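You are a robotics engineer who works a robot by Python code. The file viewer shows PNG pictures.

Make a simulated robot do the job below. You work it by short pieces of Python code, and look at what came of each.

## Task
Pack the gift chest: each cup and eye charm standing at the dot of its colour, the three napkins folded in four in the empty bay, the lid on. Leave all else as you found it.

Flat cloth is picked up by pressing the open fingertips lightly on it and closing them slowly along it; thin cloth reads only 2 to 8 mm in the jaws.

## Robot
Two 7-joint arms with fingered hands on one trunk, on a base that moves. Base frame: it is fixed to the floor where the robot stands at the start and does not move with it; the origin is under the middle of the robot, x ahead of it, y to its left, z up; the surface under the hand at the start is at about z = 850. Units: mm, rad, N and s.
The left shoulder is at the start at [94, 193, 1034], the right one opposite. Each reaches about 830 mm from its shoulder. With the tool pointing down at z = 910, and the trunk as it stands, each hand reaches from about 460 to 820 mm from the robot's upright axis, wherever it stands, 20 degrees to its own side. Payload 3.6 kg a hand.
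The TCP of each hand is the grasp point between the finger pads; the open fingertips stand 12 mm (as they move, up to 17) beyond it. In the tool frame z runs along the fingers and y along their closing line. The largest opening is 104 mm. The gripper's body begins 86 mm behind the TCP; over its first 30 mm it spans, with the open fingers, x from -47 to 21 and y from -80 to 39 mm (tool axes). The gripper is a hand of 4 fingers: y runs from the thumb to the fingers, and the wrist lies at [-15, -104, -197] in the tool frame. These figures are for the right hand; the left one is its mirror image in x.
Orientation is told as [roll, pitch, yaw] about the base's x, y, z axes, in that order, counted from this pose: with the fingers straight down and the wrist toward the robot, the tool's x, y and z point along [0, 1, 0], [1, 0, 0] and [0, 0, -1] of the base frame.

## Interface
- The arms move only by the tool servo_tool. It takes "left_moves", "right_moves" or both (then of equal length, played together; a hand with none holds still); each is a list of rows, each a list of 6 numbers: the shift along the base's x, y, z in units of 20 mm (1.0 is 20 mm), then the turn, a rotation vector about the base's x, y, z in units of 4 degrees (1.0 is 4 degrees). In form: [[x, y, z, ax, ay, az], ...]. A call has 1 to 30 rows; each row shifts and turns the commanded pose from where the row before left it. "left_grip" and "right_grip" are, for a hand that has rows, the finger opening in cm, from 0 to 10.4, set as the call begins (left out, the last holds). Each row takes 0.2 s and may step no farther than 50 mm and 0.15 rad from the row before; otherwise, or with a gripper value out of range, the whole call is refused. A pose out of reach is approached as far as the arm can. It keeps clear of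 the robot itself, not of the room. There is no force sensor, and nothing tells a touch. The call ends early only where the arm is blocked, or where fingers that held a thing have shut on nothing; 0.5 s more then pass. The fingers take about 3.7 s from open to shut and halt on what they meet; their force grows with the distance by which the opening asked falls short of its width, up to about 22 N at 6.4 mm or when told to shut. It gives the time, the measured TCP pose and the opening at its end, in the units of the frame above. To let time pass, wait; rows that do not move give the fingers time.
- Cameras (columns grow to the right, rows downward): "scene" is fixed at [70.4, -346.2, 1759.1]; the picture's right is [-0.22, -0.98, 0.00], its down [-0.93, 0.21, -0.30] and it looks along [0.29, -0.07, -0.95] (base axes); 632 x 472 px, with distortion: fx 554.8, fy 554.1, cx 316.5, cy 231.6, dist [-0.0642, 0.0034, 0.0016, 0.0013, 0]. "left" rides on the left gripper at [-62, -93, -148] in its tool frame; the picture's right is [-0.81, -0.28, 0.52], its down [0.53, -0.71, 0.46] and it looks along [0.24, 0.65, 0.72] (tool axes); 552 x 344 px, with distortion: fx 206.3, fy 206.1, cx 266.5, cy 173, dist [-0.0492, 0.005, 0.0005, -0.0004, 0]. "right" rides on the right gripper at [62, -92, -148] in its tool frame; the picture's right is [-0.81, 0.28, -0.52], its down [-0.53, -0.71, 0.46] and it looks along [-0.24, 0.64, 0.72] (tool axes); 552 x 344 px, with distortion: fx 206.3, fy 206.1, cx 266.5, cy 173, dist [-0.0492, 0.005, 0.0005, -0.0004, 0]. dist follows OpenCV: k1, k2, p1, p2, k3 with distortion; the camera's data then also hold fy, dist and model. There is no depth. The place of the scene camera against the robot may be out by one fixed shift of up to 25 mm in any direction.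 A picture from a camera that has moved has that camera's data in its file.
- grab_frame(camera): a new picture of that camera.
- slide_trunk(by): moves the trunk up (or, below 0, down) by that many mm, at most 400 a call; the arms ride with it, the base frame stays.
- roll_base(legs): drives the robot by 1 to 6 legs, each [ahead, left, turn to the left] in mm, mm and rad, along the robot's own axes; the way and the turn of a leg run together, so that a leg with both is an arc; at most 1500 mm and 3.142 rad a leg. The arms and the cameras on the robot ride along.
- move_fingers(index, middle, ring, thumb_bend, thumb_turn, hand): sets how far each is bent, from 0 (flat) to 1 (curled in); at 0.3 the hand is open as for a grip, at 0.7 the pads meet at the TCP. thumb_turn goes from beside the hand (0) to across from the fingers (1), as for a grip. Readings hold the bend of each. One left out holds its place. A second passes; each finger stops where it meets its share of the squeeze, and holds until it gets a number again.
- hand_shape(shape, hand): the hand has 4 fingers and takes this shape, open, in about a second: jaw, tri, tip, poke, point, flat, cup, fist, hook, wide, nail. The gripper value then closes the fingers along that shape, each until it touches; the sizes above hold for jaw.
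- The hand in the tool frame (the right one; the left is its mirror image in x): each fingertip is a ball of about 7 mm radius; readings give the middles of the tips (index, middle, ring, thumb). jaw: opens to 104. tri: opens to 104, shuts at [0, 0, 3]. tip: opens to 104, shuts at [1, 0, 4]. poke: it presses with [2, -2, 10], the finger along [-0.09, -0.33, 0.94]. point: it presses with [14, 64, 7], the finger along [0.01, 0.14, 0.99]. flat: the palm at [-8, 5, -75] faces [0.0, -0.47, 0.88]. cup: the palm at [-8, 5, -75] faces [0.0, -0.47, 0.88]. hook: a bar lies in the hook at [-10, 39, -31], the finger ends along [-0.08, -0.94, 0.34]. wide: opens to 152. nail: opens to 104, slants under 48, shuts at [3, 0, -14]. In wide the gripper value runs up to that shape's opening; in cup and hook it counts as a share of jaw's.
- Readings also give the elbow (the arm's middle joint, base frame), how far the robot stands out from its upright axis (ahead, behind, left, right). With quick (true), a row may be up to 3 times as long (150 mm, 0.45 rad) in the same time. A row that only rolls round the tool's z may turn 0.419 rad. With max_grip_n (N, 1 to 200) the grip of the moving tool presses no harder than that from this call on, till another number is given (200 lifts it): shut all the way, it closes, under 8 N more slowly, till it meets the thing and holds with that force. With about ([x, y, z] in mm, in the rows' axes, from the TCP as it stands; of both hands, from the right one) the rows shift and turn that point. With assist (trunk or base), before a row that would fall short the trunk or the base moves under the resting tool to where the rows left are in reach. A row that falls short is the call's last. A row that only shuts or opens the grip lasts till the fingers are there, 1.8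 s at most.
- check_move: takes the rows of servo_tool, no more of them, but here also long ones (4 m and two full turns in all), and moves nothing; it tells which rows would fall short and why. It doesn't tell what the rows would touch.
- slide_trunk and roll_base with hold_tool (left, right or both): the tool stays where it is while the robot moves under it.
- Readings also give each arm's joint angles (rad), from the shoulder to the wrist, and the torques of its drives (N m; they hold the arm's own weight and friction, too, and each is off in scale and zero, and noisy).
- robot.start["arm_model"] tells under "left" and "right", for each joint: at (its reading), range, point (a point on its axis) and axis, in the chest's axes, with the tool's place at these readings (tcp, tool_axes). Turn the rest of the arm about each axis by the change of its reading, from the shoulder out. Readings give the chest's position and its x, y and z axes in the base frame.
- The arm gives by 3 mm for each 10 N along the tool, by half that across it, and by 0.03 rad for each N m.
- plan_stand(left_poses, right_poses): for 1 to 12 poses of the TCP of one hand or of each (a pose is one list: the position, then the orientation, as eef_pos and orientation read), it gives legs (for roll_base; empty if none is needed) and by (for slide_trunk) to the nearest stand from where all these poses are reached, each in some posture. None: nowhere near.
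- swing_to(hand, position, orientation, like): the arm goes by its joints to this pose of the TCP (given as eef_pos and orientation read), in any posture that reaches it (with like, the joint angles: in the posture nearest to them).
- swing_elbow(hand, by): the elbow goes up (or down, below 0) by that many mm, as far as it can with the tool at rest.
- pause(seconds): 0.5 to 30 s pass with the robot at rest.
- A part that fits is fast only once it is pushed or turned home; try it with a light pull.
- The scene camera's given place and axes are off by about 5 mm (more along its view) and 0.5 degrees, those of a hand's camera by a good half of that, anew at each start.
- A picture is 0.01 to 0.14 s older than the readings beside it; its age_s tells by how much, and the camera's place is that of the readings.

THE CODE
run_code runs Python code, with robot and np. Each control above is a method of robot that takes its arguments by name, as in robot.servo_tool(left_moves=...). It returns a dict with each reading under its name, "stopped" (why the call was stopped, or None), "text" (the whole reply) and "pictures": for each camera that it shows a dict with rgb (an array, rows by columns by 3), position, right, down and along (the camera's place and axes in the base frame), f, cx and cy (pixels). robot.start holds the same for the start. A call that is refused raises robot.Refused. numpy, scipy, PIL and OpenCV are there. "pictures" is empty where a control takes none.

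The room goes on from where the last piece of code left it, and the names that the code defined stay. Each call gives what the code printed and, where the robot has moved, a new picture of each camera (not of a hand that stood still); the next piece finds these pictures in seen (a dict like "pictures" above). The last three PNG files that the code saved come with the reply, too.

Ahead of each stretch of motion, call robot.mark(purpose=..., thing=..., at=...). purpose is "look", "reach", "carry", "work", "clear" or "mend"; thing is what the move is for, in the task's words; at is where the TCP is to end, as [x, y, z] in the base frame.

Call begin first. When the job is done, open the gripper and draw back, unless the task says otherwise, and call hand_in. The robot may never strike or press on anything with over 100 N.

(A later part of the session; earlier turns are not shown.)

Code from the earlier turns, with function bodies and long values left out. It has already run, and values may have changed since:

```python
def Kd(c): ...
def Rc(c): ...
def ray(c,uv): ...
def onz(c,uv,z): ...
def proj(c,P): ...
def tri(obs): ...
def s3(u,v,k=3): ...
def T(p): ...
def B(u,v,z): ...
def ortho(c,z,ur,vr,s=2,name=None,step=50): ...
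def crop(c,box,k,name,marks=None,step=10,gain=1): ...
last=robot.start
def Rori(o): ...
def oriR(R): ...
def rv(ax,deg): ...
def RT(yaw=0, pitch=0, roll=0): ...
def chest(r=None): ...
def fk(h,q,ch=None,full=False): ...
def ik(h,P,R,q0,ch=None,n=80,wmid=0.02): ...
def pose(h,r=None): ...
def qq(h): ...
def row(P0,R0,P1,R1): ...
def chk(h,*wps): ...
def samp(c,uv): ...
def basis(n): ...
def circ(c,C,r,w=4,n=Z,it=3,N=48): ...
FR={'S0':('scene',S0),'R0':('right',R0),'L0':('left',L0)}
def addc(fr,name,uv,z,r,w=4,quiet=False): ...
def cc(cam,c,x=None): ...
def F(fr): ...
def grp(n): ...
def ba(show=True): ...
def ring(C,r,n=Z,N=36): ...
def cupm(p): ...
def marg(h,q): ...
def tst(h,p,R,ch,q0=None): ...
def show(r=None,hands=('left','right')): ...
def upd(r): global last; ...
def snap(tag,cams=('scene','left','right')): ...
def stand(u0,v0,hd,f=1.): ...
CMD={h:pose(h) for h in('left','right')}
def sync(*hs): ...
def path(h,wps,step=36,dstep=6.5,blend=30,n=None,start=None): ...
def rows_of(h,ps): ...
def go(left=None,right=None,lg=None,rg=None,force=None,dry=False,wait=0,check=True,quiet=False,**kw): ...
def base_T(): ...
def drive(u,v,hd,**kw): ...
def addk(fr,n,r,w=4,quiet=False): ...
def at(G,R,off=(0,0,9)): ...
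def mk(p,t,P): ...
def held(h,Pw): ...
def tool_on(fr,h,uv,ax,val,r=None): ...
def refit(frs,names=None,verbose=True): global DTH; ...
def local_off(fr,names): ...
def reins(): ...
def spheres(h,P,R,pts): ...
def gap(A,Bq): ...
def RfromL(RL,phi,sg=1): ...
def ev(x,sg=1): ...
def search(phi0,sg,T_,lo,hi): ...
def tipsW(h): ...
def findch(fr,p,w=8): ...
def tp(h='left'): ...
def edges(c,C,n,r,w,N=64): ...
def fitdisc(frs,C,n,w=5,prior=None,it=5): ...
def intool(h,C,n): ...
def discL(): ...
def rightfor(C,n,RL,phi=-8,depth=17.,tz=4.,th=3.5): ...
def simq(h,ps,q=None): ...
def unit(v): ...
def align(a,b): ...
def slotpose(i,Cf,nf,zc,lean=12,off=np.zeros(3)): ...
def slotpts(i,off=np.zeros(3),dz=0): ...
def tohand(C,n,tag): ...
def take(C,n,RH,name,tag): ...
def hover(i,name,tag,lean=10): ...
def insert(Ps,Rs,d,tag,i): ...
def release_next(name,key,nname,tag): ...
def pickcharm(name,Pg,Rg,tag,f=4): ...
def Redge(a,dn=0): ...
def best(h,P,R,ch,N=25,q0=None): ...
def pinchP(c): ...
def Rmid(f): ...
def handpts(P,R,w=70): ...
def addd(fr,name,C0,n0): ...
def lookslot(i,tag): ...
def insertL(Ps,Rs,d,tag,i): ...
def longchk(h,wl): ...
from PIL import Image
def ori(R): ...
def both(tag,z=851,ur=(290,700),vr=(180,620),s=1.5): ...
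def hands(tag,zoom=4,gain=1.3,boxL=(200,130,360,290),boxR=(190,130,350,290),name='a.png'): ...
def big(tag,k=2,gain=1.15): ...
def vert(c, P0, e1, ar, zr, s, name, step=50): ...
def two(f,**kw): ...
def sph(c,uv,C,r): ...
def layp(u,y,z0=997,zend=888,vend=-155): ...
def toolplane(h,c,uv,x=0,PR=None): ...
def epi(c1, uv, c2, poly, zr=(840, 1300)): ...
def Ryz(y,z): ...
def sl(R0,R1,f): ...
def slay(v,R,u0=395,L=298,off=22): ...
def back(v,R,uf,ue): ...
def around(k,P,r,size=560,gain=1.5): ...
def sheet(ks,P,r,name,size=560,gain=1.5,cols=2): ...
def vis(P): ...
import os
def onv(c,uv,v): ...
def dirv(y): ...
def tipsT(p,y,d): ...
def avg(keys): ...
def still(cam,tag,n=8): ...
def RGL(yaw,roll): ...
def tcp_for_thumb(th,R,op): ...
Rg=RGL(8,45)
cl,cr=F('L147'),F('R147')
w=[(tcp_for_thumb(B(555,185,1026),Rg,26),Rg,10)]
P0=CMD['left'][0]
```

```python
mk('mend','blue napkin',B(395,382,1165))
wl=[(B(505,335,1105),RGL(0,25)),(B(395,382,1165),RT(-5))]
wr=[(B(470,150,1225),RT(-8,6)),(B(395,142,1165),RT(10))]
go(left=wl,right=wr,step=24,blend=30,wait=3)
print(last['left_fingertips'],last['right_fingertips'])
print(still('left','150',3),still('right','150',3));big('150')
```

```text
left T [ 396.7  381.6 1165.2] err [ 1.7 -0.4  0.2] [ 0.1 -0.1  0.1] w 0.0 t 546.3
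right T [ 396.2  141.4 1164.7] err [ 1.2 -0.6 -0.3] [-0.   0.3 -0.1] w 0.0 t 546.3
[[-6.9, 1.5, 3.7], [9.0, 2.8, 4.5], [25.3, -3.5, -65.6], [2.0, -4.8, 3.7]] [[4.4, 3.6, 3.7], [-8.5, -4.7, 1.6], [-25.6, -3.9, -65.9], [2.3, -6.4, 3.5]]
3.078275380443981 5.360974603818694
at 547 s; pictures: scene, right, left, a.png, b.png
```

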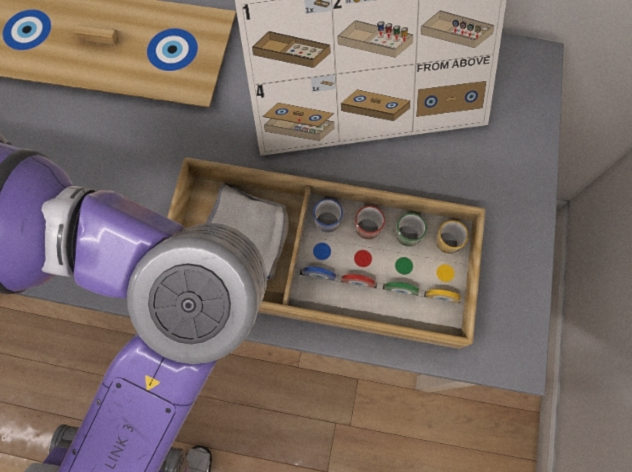

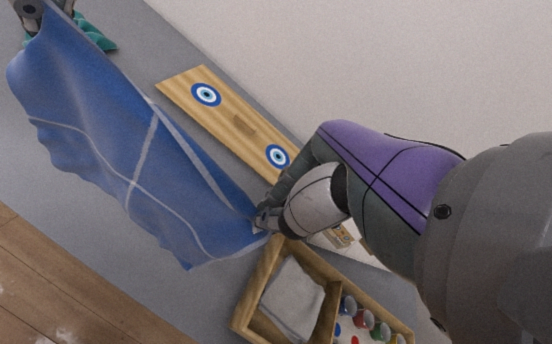

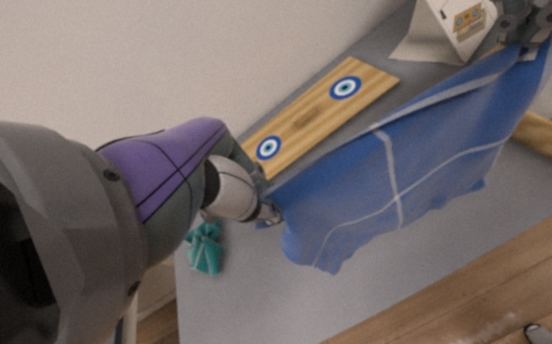

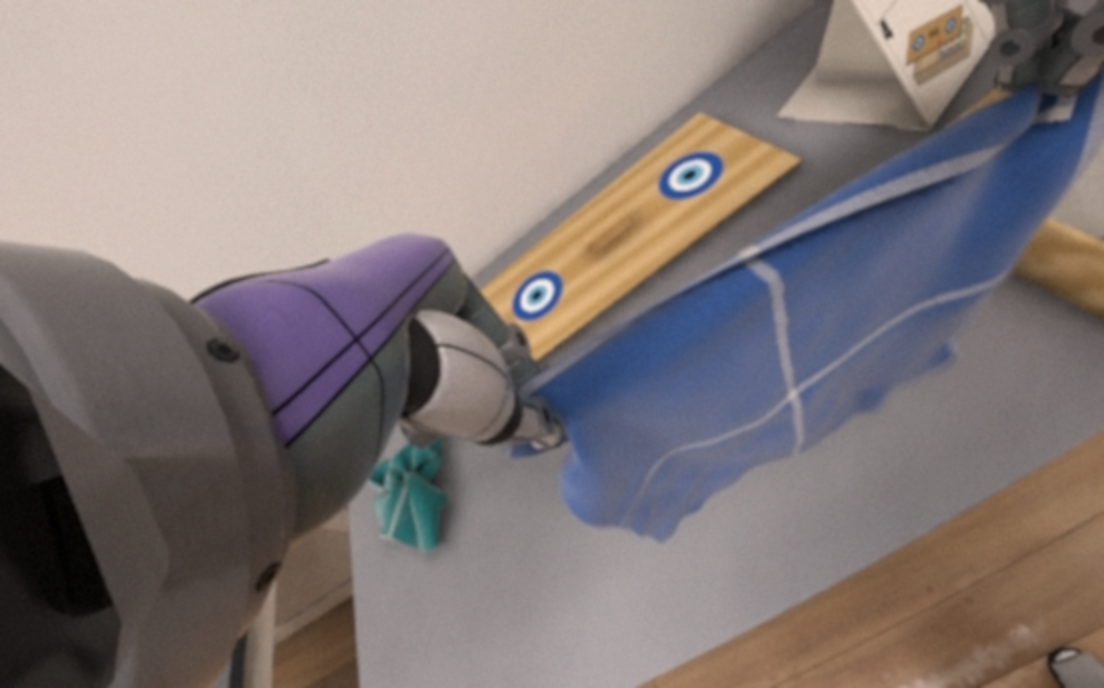

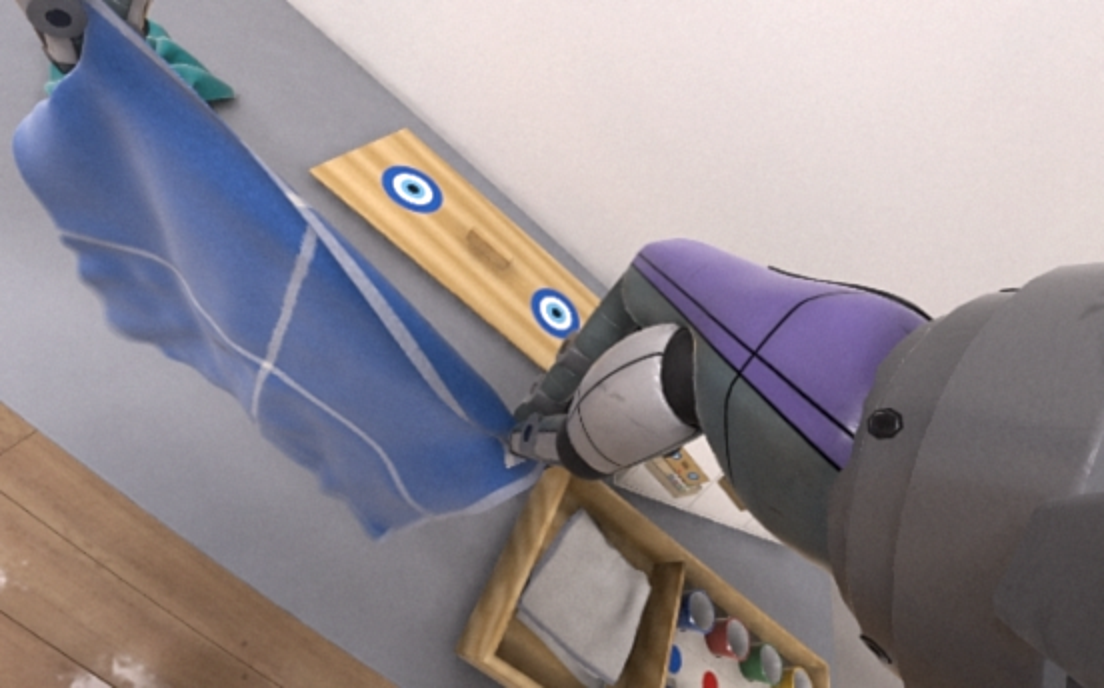

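```python
cl,cr=F('L150'),F('R150')
for nm,a,b in [('bot mid',(400,227),(127,210)),('bot right',(477,176),(190,270)),('bot left',(331,271),(57,166)),('cross',(396,198),(134,183)),('top mid',(376,128),(152,103))]:
    p,e=tri([(cl,a),(cr,b)]);print(nm,T(p),e)
for w in slay(0,None,u0=390,L=272,off=20): print(T(w[0]))
```

```text
bot mid [381.3 275.2 937.9] [1.6, 1.6]
bot right [377.3 135.2 926.5] [4.9, 4.2]
bot left [381.5 414.4 901.6] [1.4, 1.6]
cross [ 386.9  270.7 1041.7] [0.6, 0.6]
top mid [ 397.   272.1 1174.2] [1.9, 1.8]
[ 378.    0. 1132.]
[ 388.    0. 1110.]
[528.  -0. 990.]
[514.  -0. 980.]
[473.   -0.  935.2]
[424.  -0. 885.]
[410.  -0. 867.]
at 547 s; pictures: none, as the robot has not moved
```

```python
vv={'left':383,'right':141};RR={'left':RT(-5),'right':RT(10)}
mk('work','blue napkin',B(540,383,974))
two(lambda h:[(B(362,vv[h],1128),RR[h],18),(B(368,vv[h],1108),RR[h],12),(B(402,vv[h],1090),RR[h],16),(B(472,vv[h],1036),RR[h],20),(B(540,vv[h],974),RR[h],20)],blend=18,wait=1)
print(still('left','151',2),still('right','151',2));big('151')
ortho(F('R151'),852,(320,600),(80,440),1.9,'c.png');ortho(F('L151'),852,(320,600),(80,440),1.9,'d.png')
Image.fromarray(np.hstack([np.array(Image.open('d.png')),np.array(Image.open('c.png'))])).save('c.png');os.remove('d.png')
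```

```text
left T [541.7 383.1 973.7] err [ 1.7  0.1 -0.3] [0.2 0.  0.1] w 0.0 t 551.2
right T [540.8 140.7 974. ] err [ 0.8 -0.3  0. ] [-0.1  0.2 -0.1] w 0.0 t 551.2
1.0011910529715762 2.246026605156724
at 551 s; pictures: scene, right, left, a.png, b.png, c.png
```

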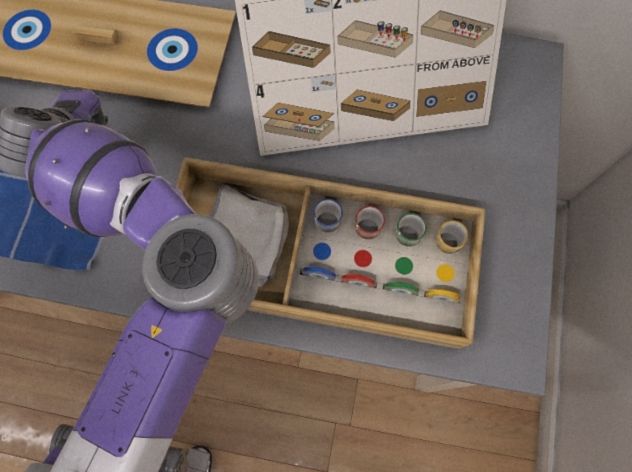

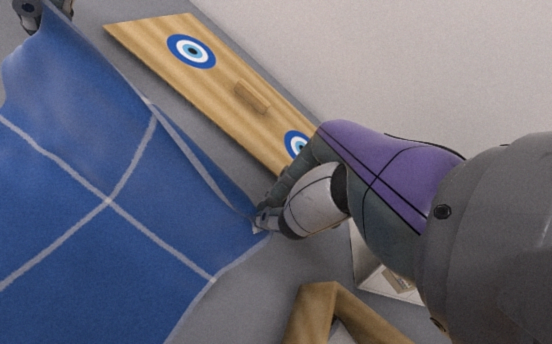

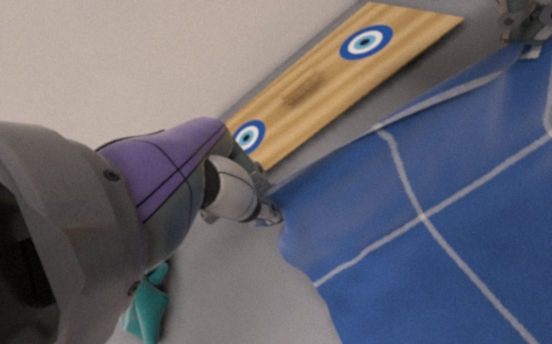

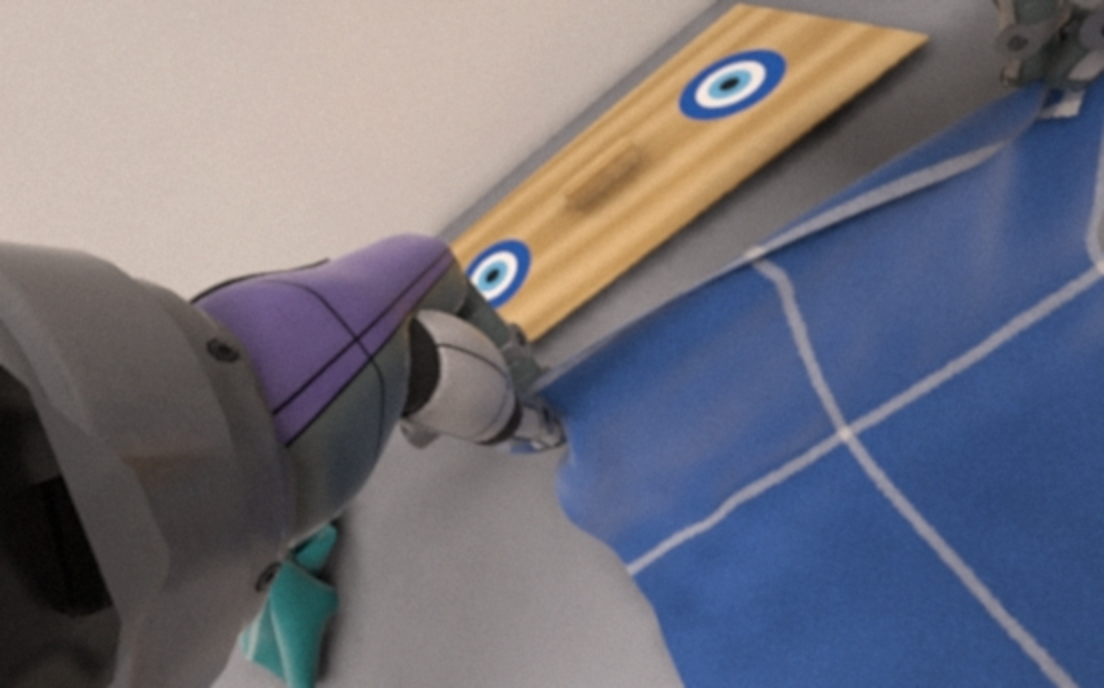

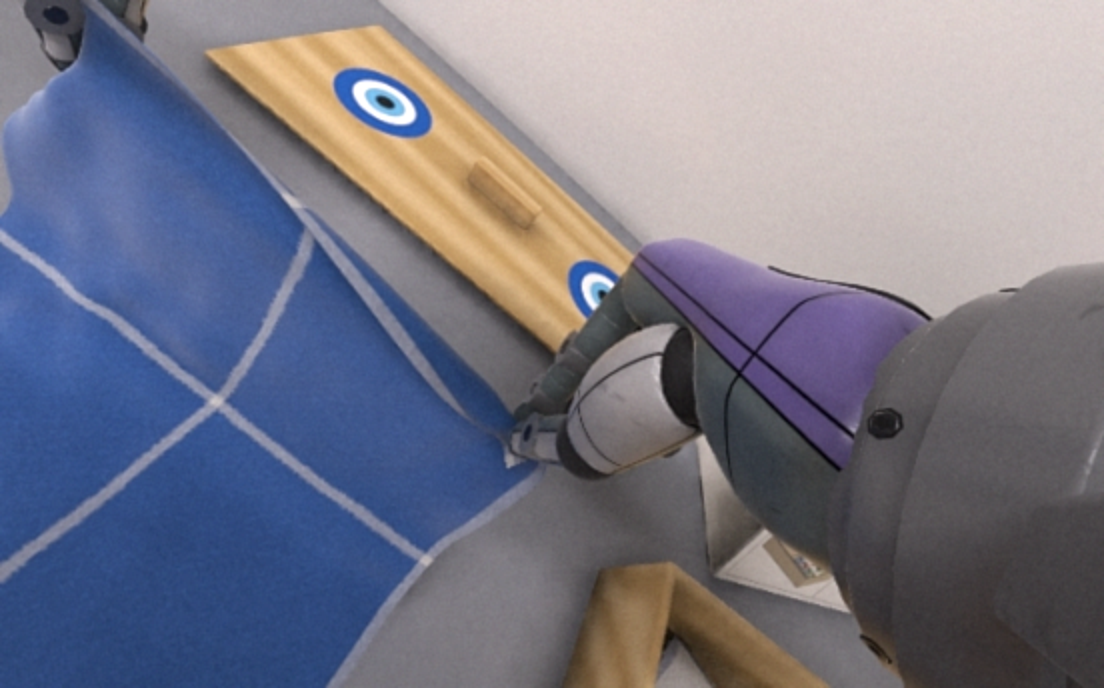

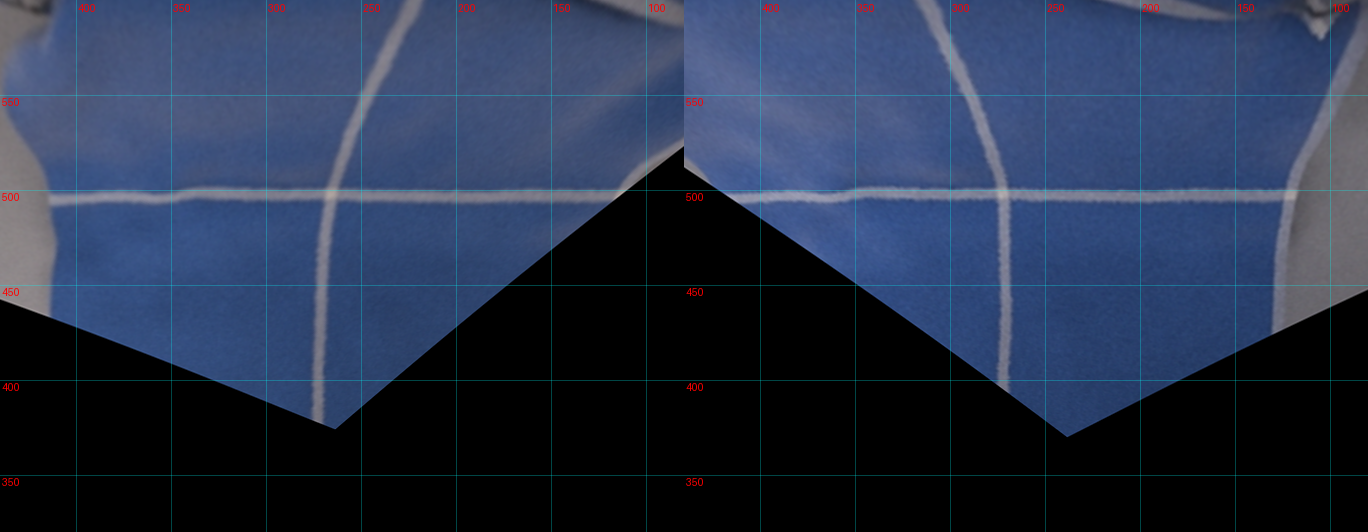

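```python
snap('151',('scene',))
print('free edge (scene)',[T(onz(F('S151'),uv,852)).round() for uv in [(90,270),(27,261)]])
mk('work','blue napkin',B(392,383,876))
two(lambda h:[(B(522,vv[h],972),RR[h],14),(B(470,vv[h],948),RR[h],18),(B(414,vv[h],900),RR[h],16),(B(394,vv[h],876),RR[h],10)],blend=14,wait=1)
print(still('left','152',2),still('right','152',2));big('152')
ortho(F('R152'),854,(320,560),(90,450),1.9,'c.png');ortho(F('L152'),854,(320,560),(90,450),1.9,'d.png')
Image.fromarray(np.hstack([np.array(Image.open('d.png')),np.array(Image.open('c.png'))])).save('c.png');os.remove('d.png')
```

```text
free edge (scene) [array([359., 130., 852.]), array([354., 243., 852.])]
left T [394.6 382.8 876.1] err [ 0.6 -0.2  0.1] [ 0.1 -0.1  0.1] w 0.0 t 554.6
right T [394.6 140.5 876.2] err [ 0.6 -0.5  0.2] [-0.1  0.2 -0.1] w 0.0 t 554.6
2.239934417481182 2.2511041596449837
at 555 s; pictures: scene, right, left, a.png, b.png, c.png
```

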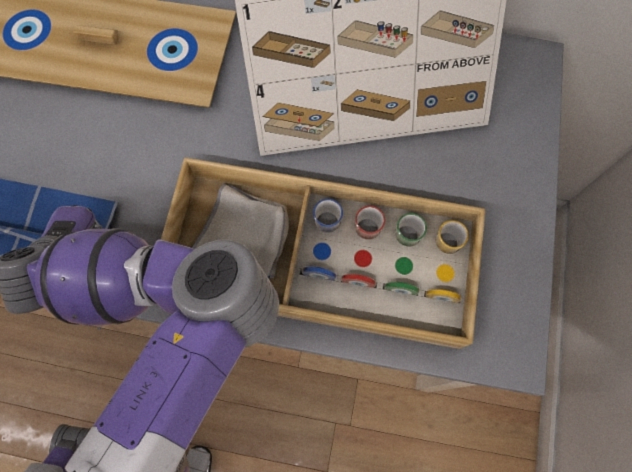

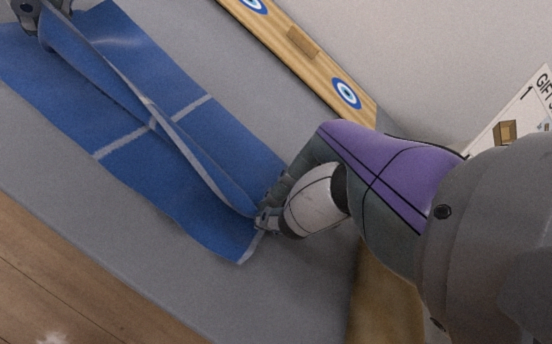

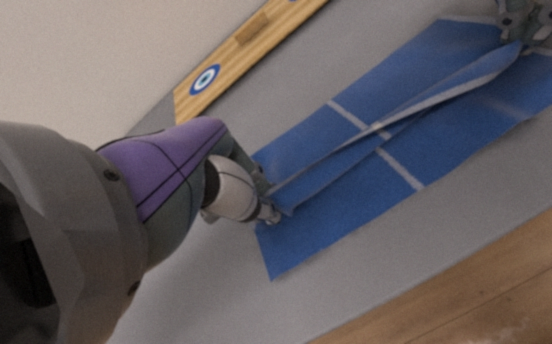

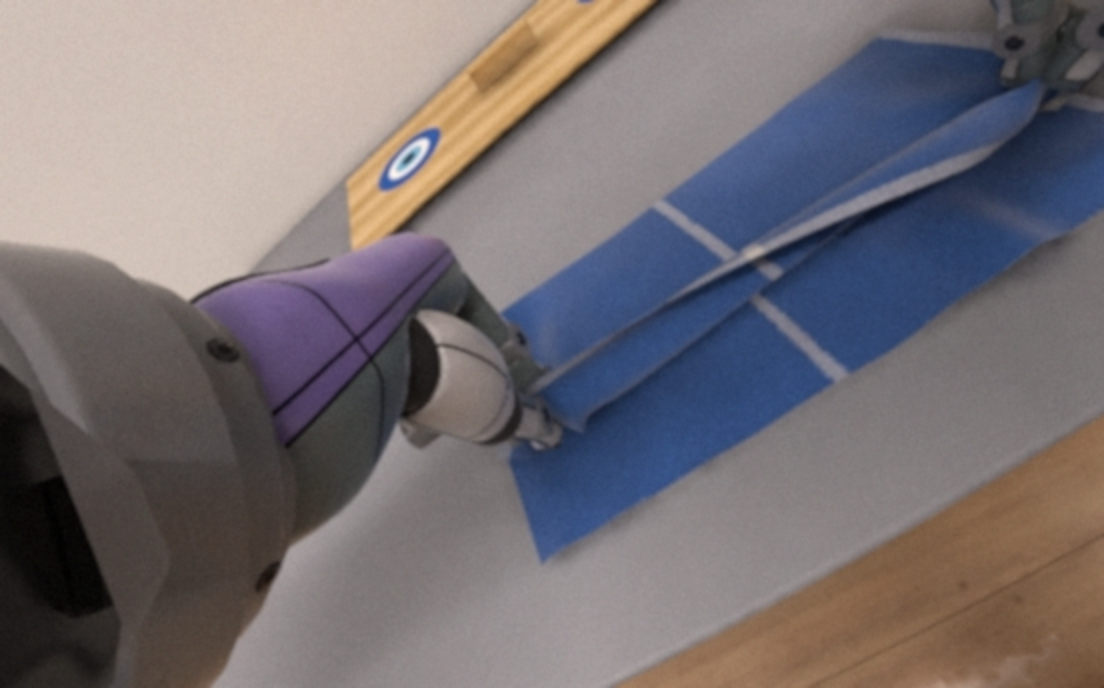

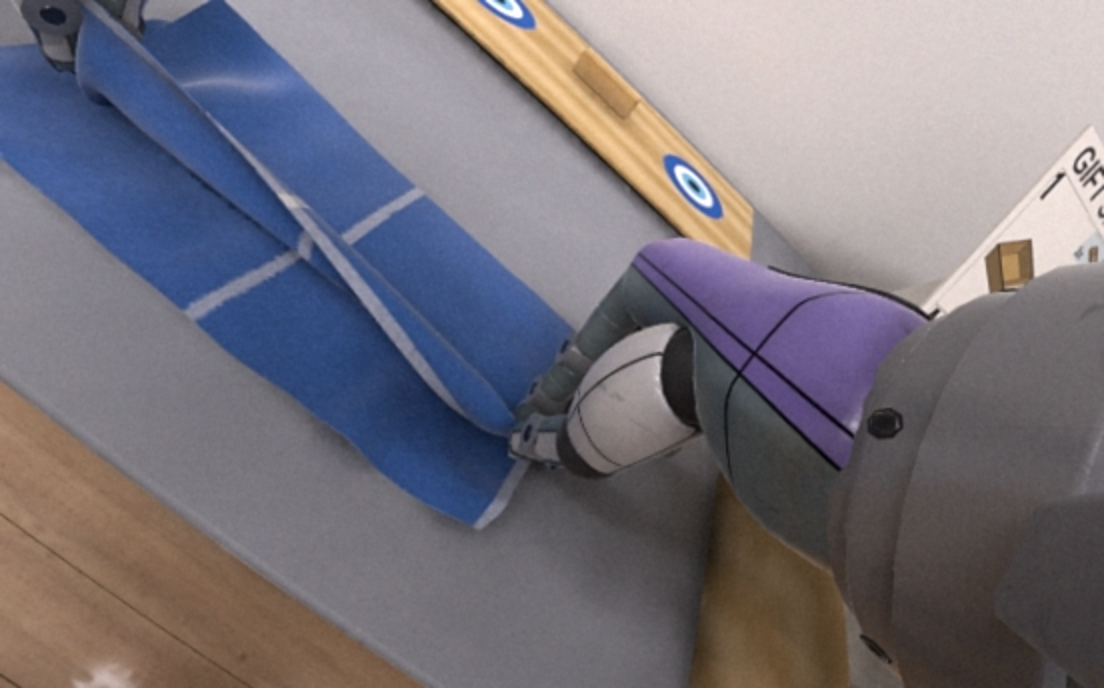

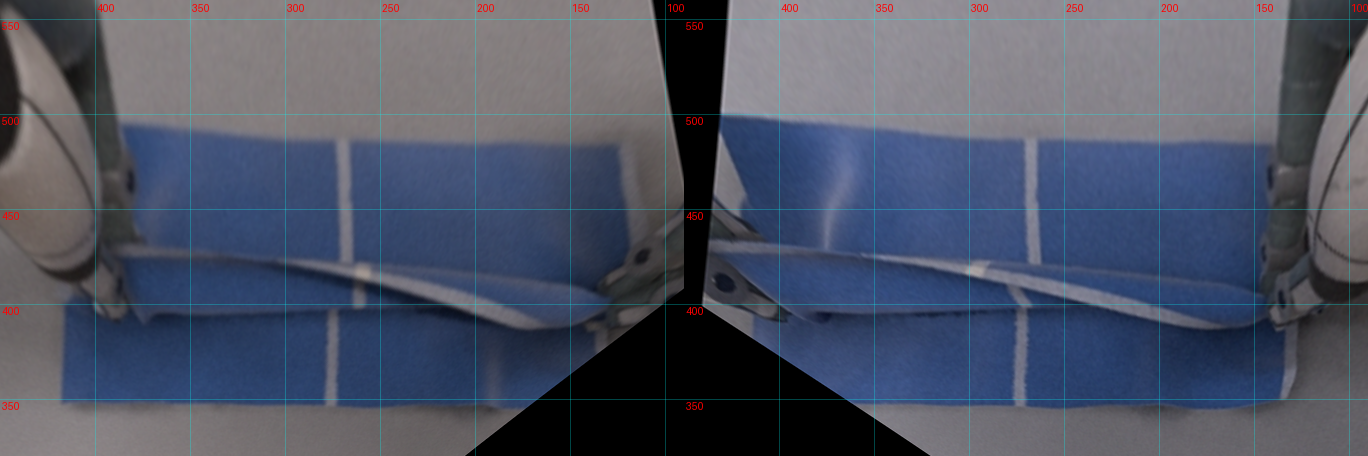

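```python
vv={'left':386,'right':144}
mk('work','blue napkin',B(392,386,872))
two(lambda h:[(B(420,vv[h],918),RR[h],20),(B(475,vv[h],962),RR[h],22),(B(520,vv[h],970),RR[h],18),(B(538,vv[h],963),RR[h],12),(B(520,vv[h],961),RR[h],12),(B(470,vv[h],939),RR[h],18),(B(414,vv[h],895),RR[h],16),(B(388,vv[h],876),RR[h],10)],blend=12,wait=1)
print(still('left','153',2),still('right','153',2))
ortho(F('R153'),854,(320,560),(90,450),1.9,'c.png');ortho(F('L153'),854,(320,560),(90,450),1.9,'d.png')
Image.fromarray(np.hstack([np.array(Image.open('d.png')),np.array(Image.open('c.png'))])).save('c.png');os.remove('d.png')
```

```text
left T [389.2 385.9 876.3] err [ 1.2 -0.1  0.3] [ 0.1 -0.1  0.1] w 0.0 t 559.9
right T [388.8 143.6 876.2] err [ 0.8 -0.4  0.2] [-0.1  0.2 -0.1] w 0.0 t 559.9
8.90856978850691 4.041563096843051
at 560 s; pictures: scene, right, left, c.png
```

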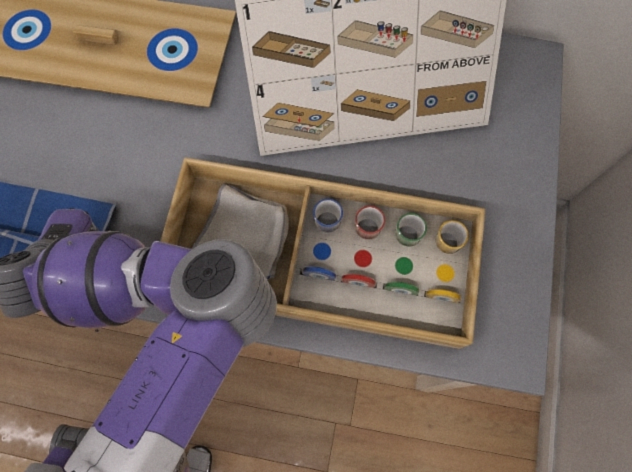

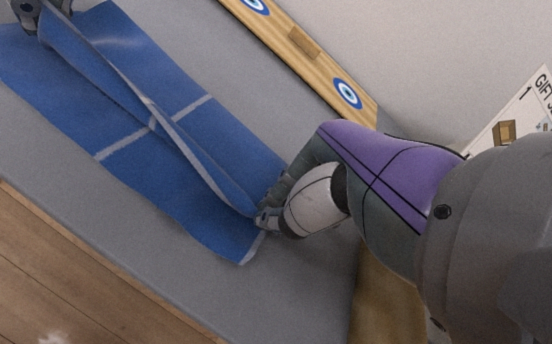

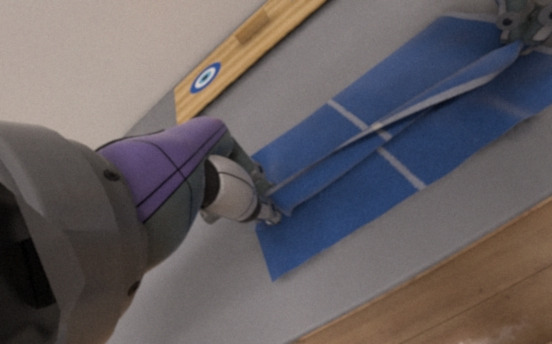

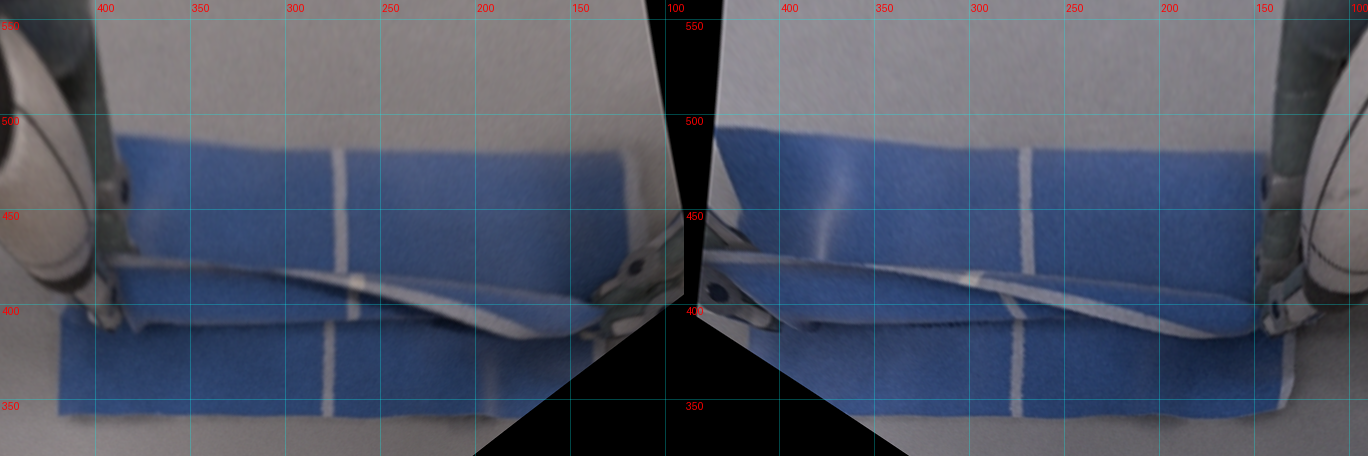

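```python
crop(FR['L153'][1],(310,80,440,200),8,'a.png',step=10,gain=1.5)
crop(FR['R153'][1],(85,75,225,175),8,'b.png',step=10,gain=1.4)
cl,cr=F('L153'),F('R153')
for nm,a,b in [('held edge',(377,126),(148,101)),('foot',(388,137),(152,126)),('fold',(330,101),(210,97)),('free edge',(422,187),(97,158))]:
    p,e=tri([(cl,a),(cr,b)]);print(nm,T(p),e)
```

```text
held edge [387.7 276.  888. ] [0.9, 0.9]
foot [387.7 268.4 865.1] [0.5, 0.5]
fold [482.9 270.1 850.2] [0.0, 0.0]
free edge [343.1 276.5 850.6] [0.4, 0.4]
at 560 s; pictures: a.png, b.png
```

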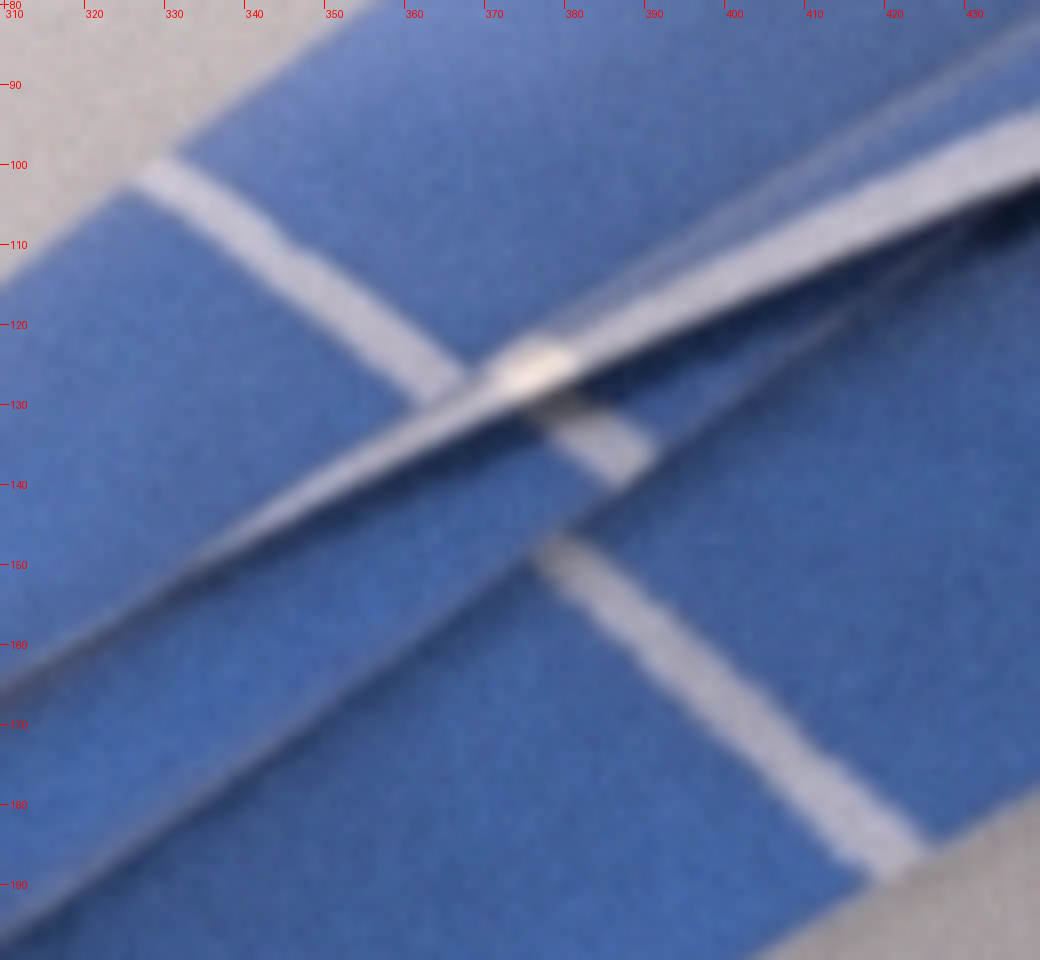

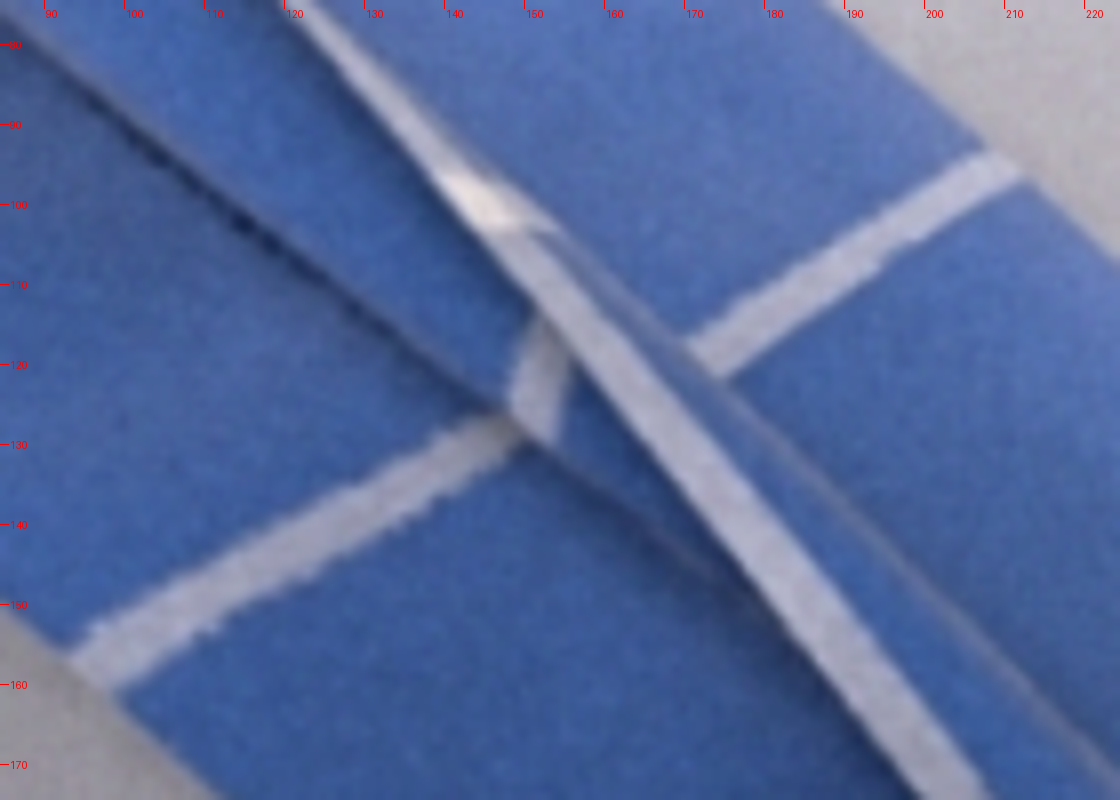

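```python
R2={'left':RT(-5,32),'right':RT(10,32)}
w1=lambda h:[(B(387,vv[h]+(1 if h=='left' else 0),876),R2[h])]
print(two(w1,dry=True)['text'][:300])
for h in vv: print(h,tst(h,B(350,vv[h],885),R2[h],chest(last),qq(h)))
for h,P,R in [('left',B(362,274,860),RT(-90)),('right',B(467,272,860),RT(88)),('left',B(362,274,1000),RT(-90))]: print(h,tst(h,P,R,chest(last),qq(h)))
```

```text
7 rows: every row is in reach
left fingertips at the last pose, as now bent (base frame): [[510.0, 193.0, 874.0], [520.0, 206.0, 874.0], [489.0, 241.0, 929.0], [509.0, 204.0, 870.0]]
right fingertips at the last pose, as now bent (base frame): [[419.0, -19.0, 874.0], [408.0, -30.0, 873.0], [370.0, -37.0, 930.0], [409.0, -19.0, 870.0]]
every row is in reach
left fingertips at the last pose, as now bent (base frame): [[510.0, 193.0, 874.0], [520.0, 206.0, 874.0], [489.0, 241.0, 929.0], [509.0, 204.0, 870.0]]
right fingertips at the last pose, as now bent (base frame): [[419.0, -19.0, 874.0], [408.0, -30.0, 873.0], [370.0, -37.0, 93
left ok 0.14/j4 q4=2.38 ez1157
right ok 0.24/j4 q4=2.27 ez938
left ok 0.63/j4 q4=1.88 ez1110
right ok 0.48/j2 q4=1.10 ez1087
left ok 0.50/j4 q4=2.01 ez1160
at 560 s; pictures: scene
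```

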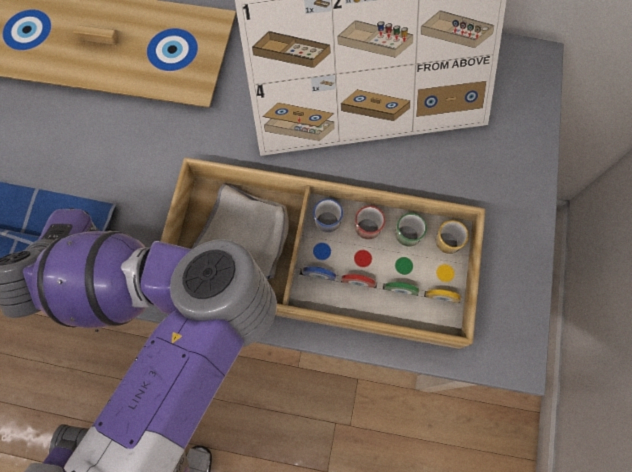

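```python
mk('work','blue napkin',B(387,387,876))
two(w1)
print(still('left','154',2),still('right','154',2));big('154')
```

```text
left T [387.8 386.7 876. ] err [ 0.8 -0.3  0. ] [ 0.1  0.2 -0. ] w 0.0 t 561.7
right T [387.3 143.6 876.2] err [ 0.3 -0.4  0.2] [0.  0.2 0.2] w 0.0 t 561.7
1.9577233246264465 1.5668806524547803
at 562 s; pictures: scene, right, left, a.png, b.png
```

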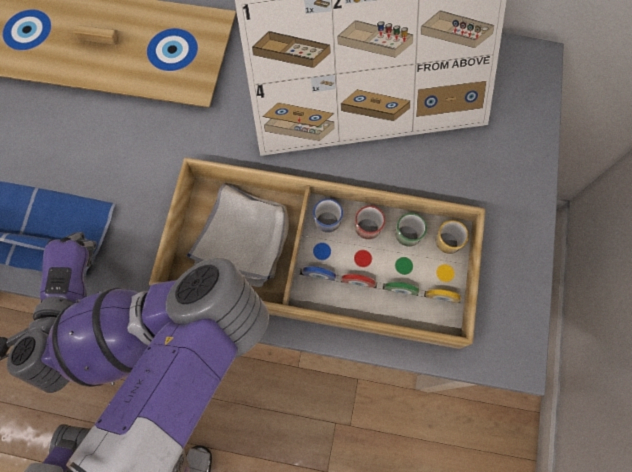

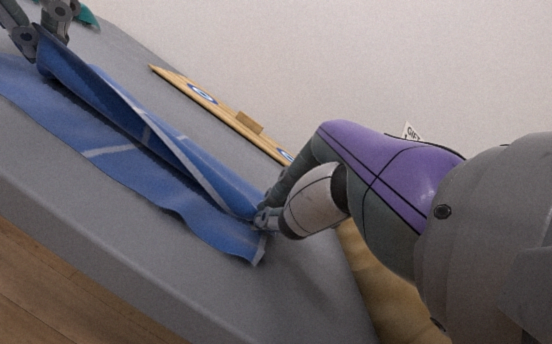

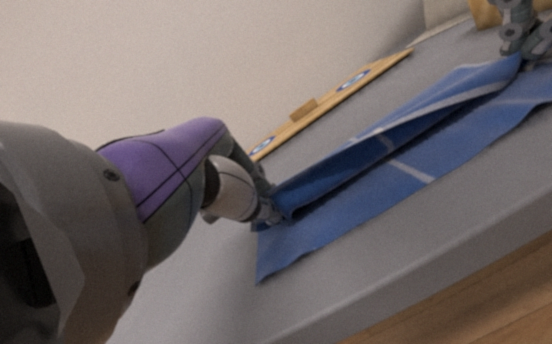

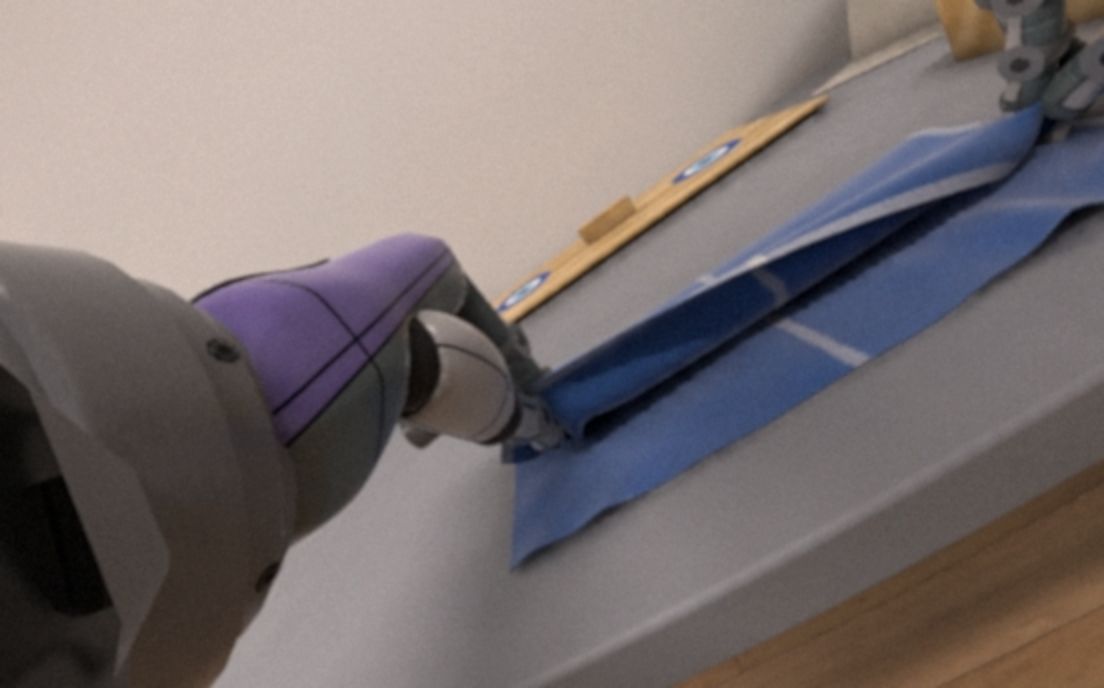

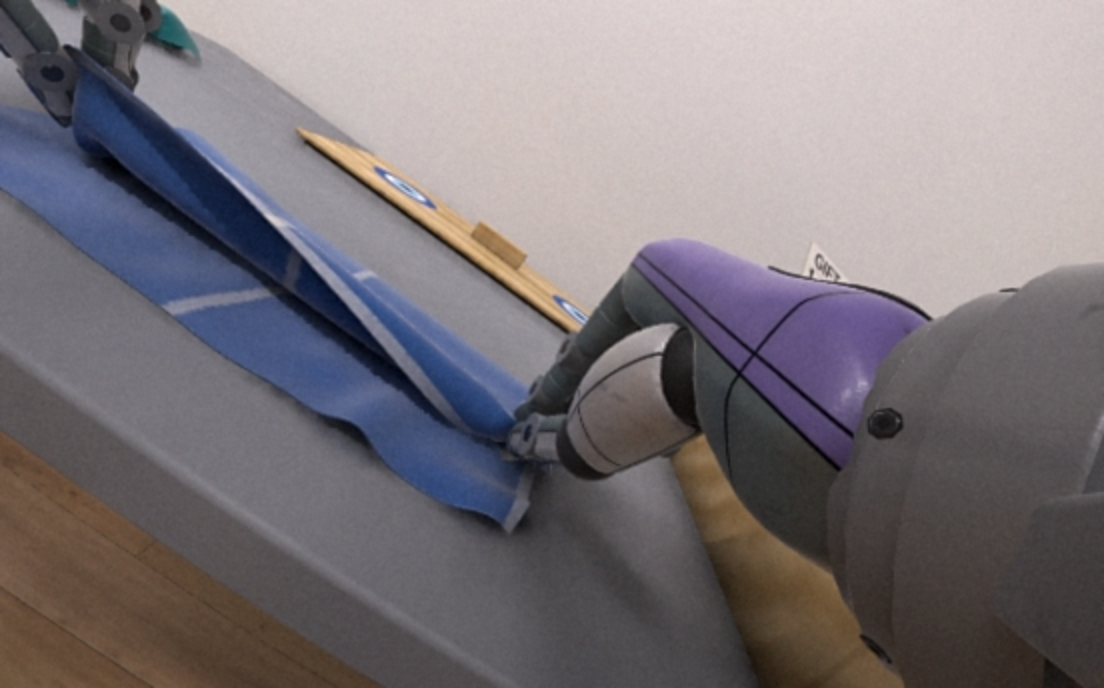

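```python
R3={'left':RT(-5,22),'right':RT(10,22)}
mk('clear','blue napkin',B(345,390,880))
two(lambda h:[(B(372,vv[h]+(2 if h=='left' else -2),876),R2[h],5),(B(345,vv[h]+(4 if h=='left' else -4),876),R3[h],8)],lg=30,rg=30,blend=4)
print(still('left','155',2),still('right','155',2));big('155')
ortho(F('R155'),854,(300,540),(90,450),1.9,'c.png');ortho(F('L155'),854,(300,540),(90,450),1.9,'d.png')
Image.fromarray(np.hstack([np.array(Image.open('d.png')),np.array(Image.open('c.png'))])).save('c.png');os.remove('d.png')
```

```text
left T [345.9 389.9 876.7] err [ 0.9 -0.1  0.7] [ 0.1 -0.1  0. ] w 30.8 t 563.8
right T [345.9 139.4 876.3] err [ 0.9 -0.6  0.3] [-0.2 -0.1  0.2] w 29.7 t 563.8
9.641056833501853 9.866089484327604
at 564 s; pictures: scene, right, left, a.png, b.png, c.png
```

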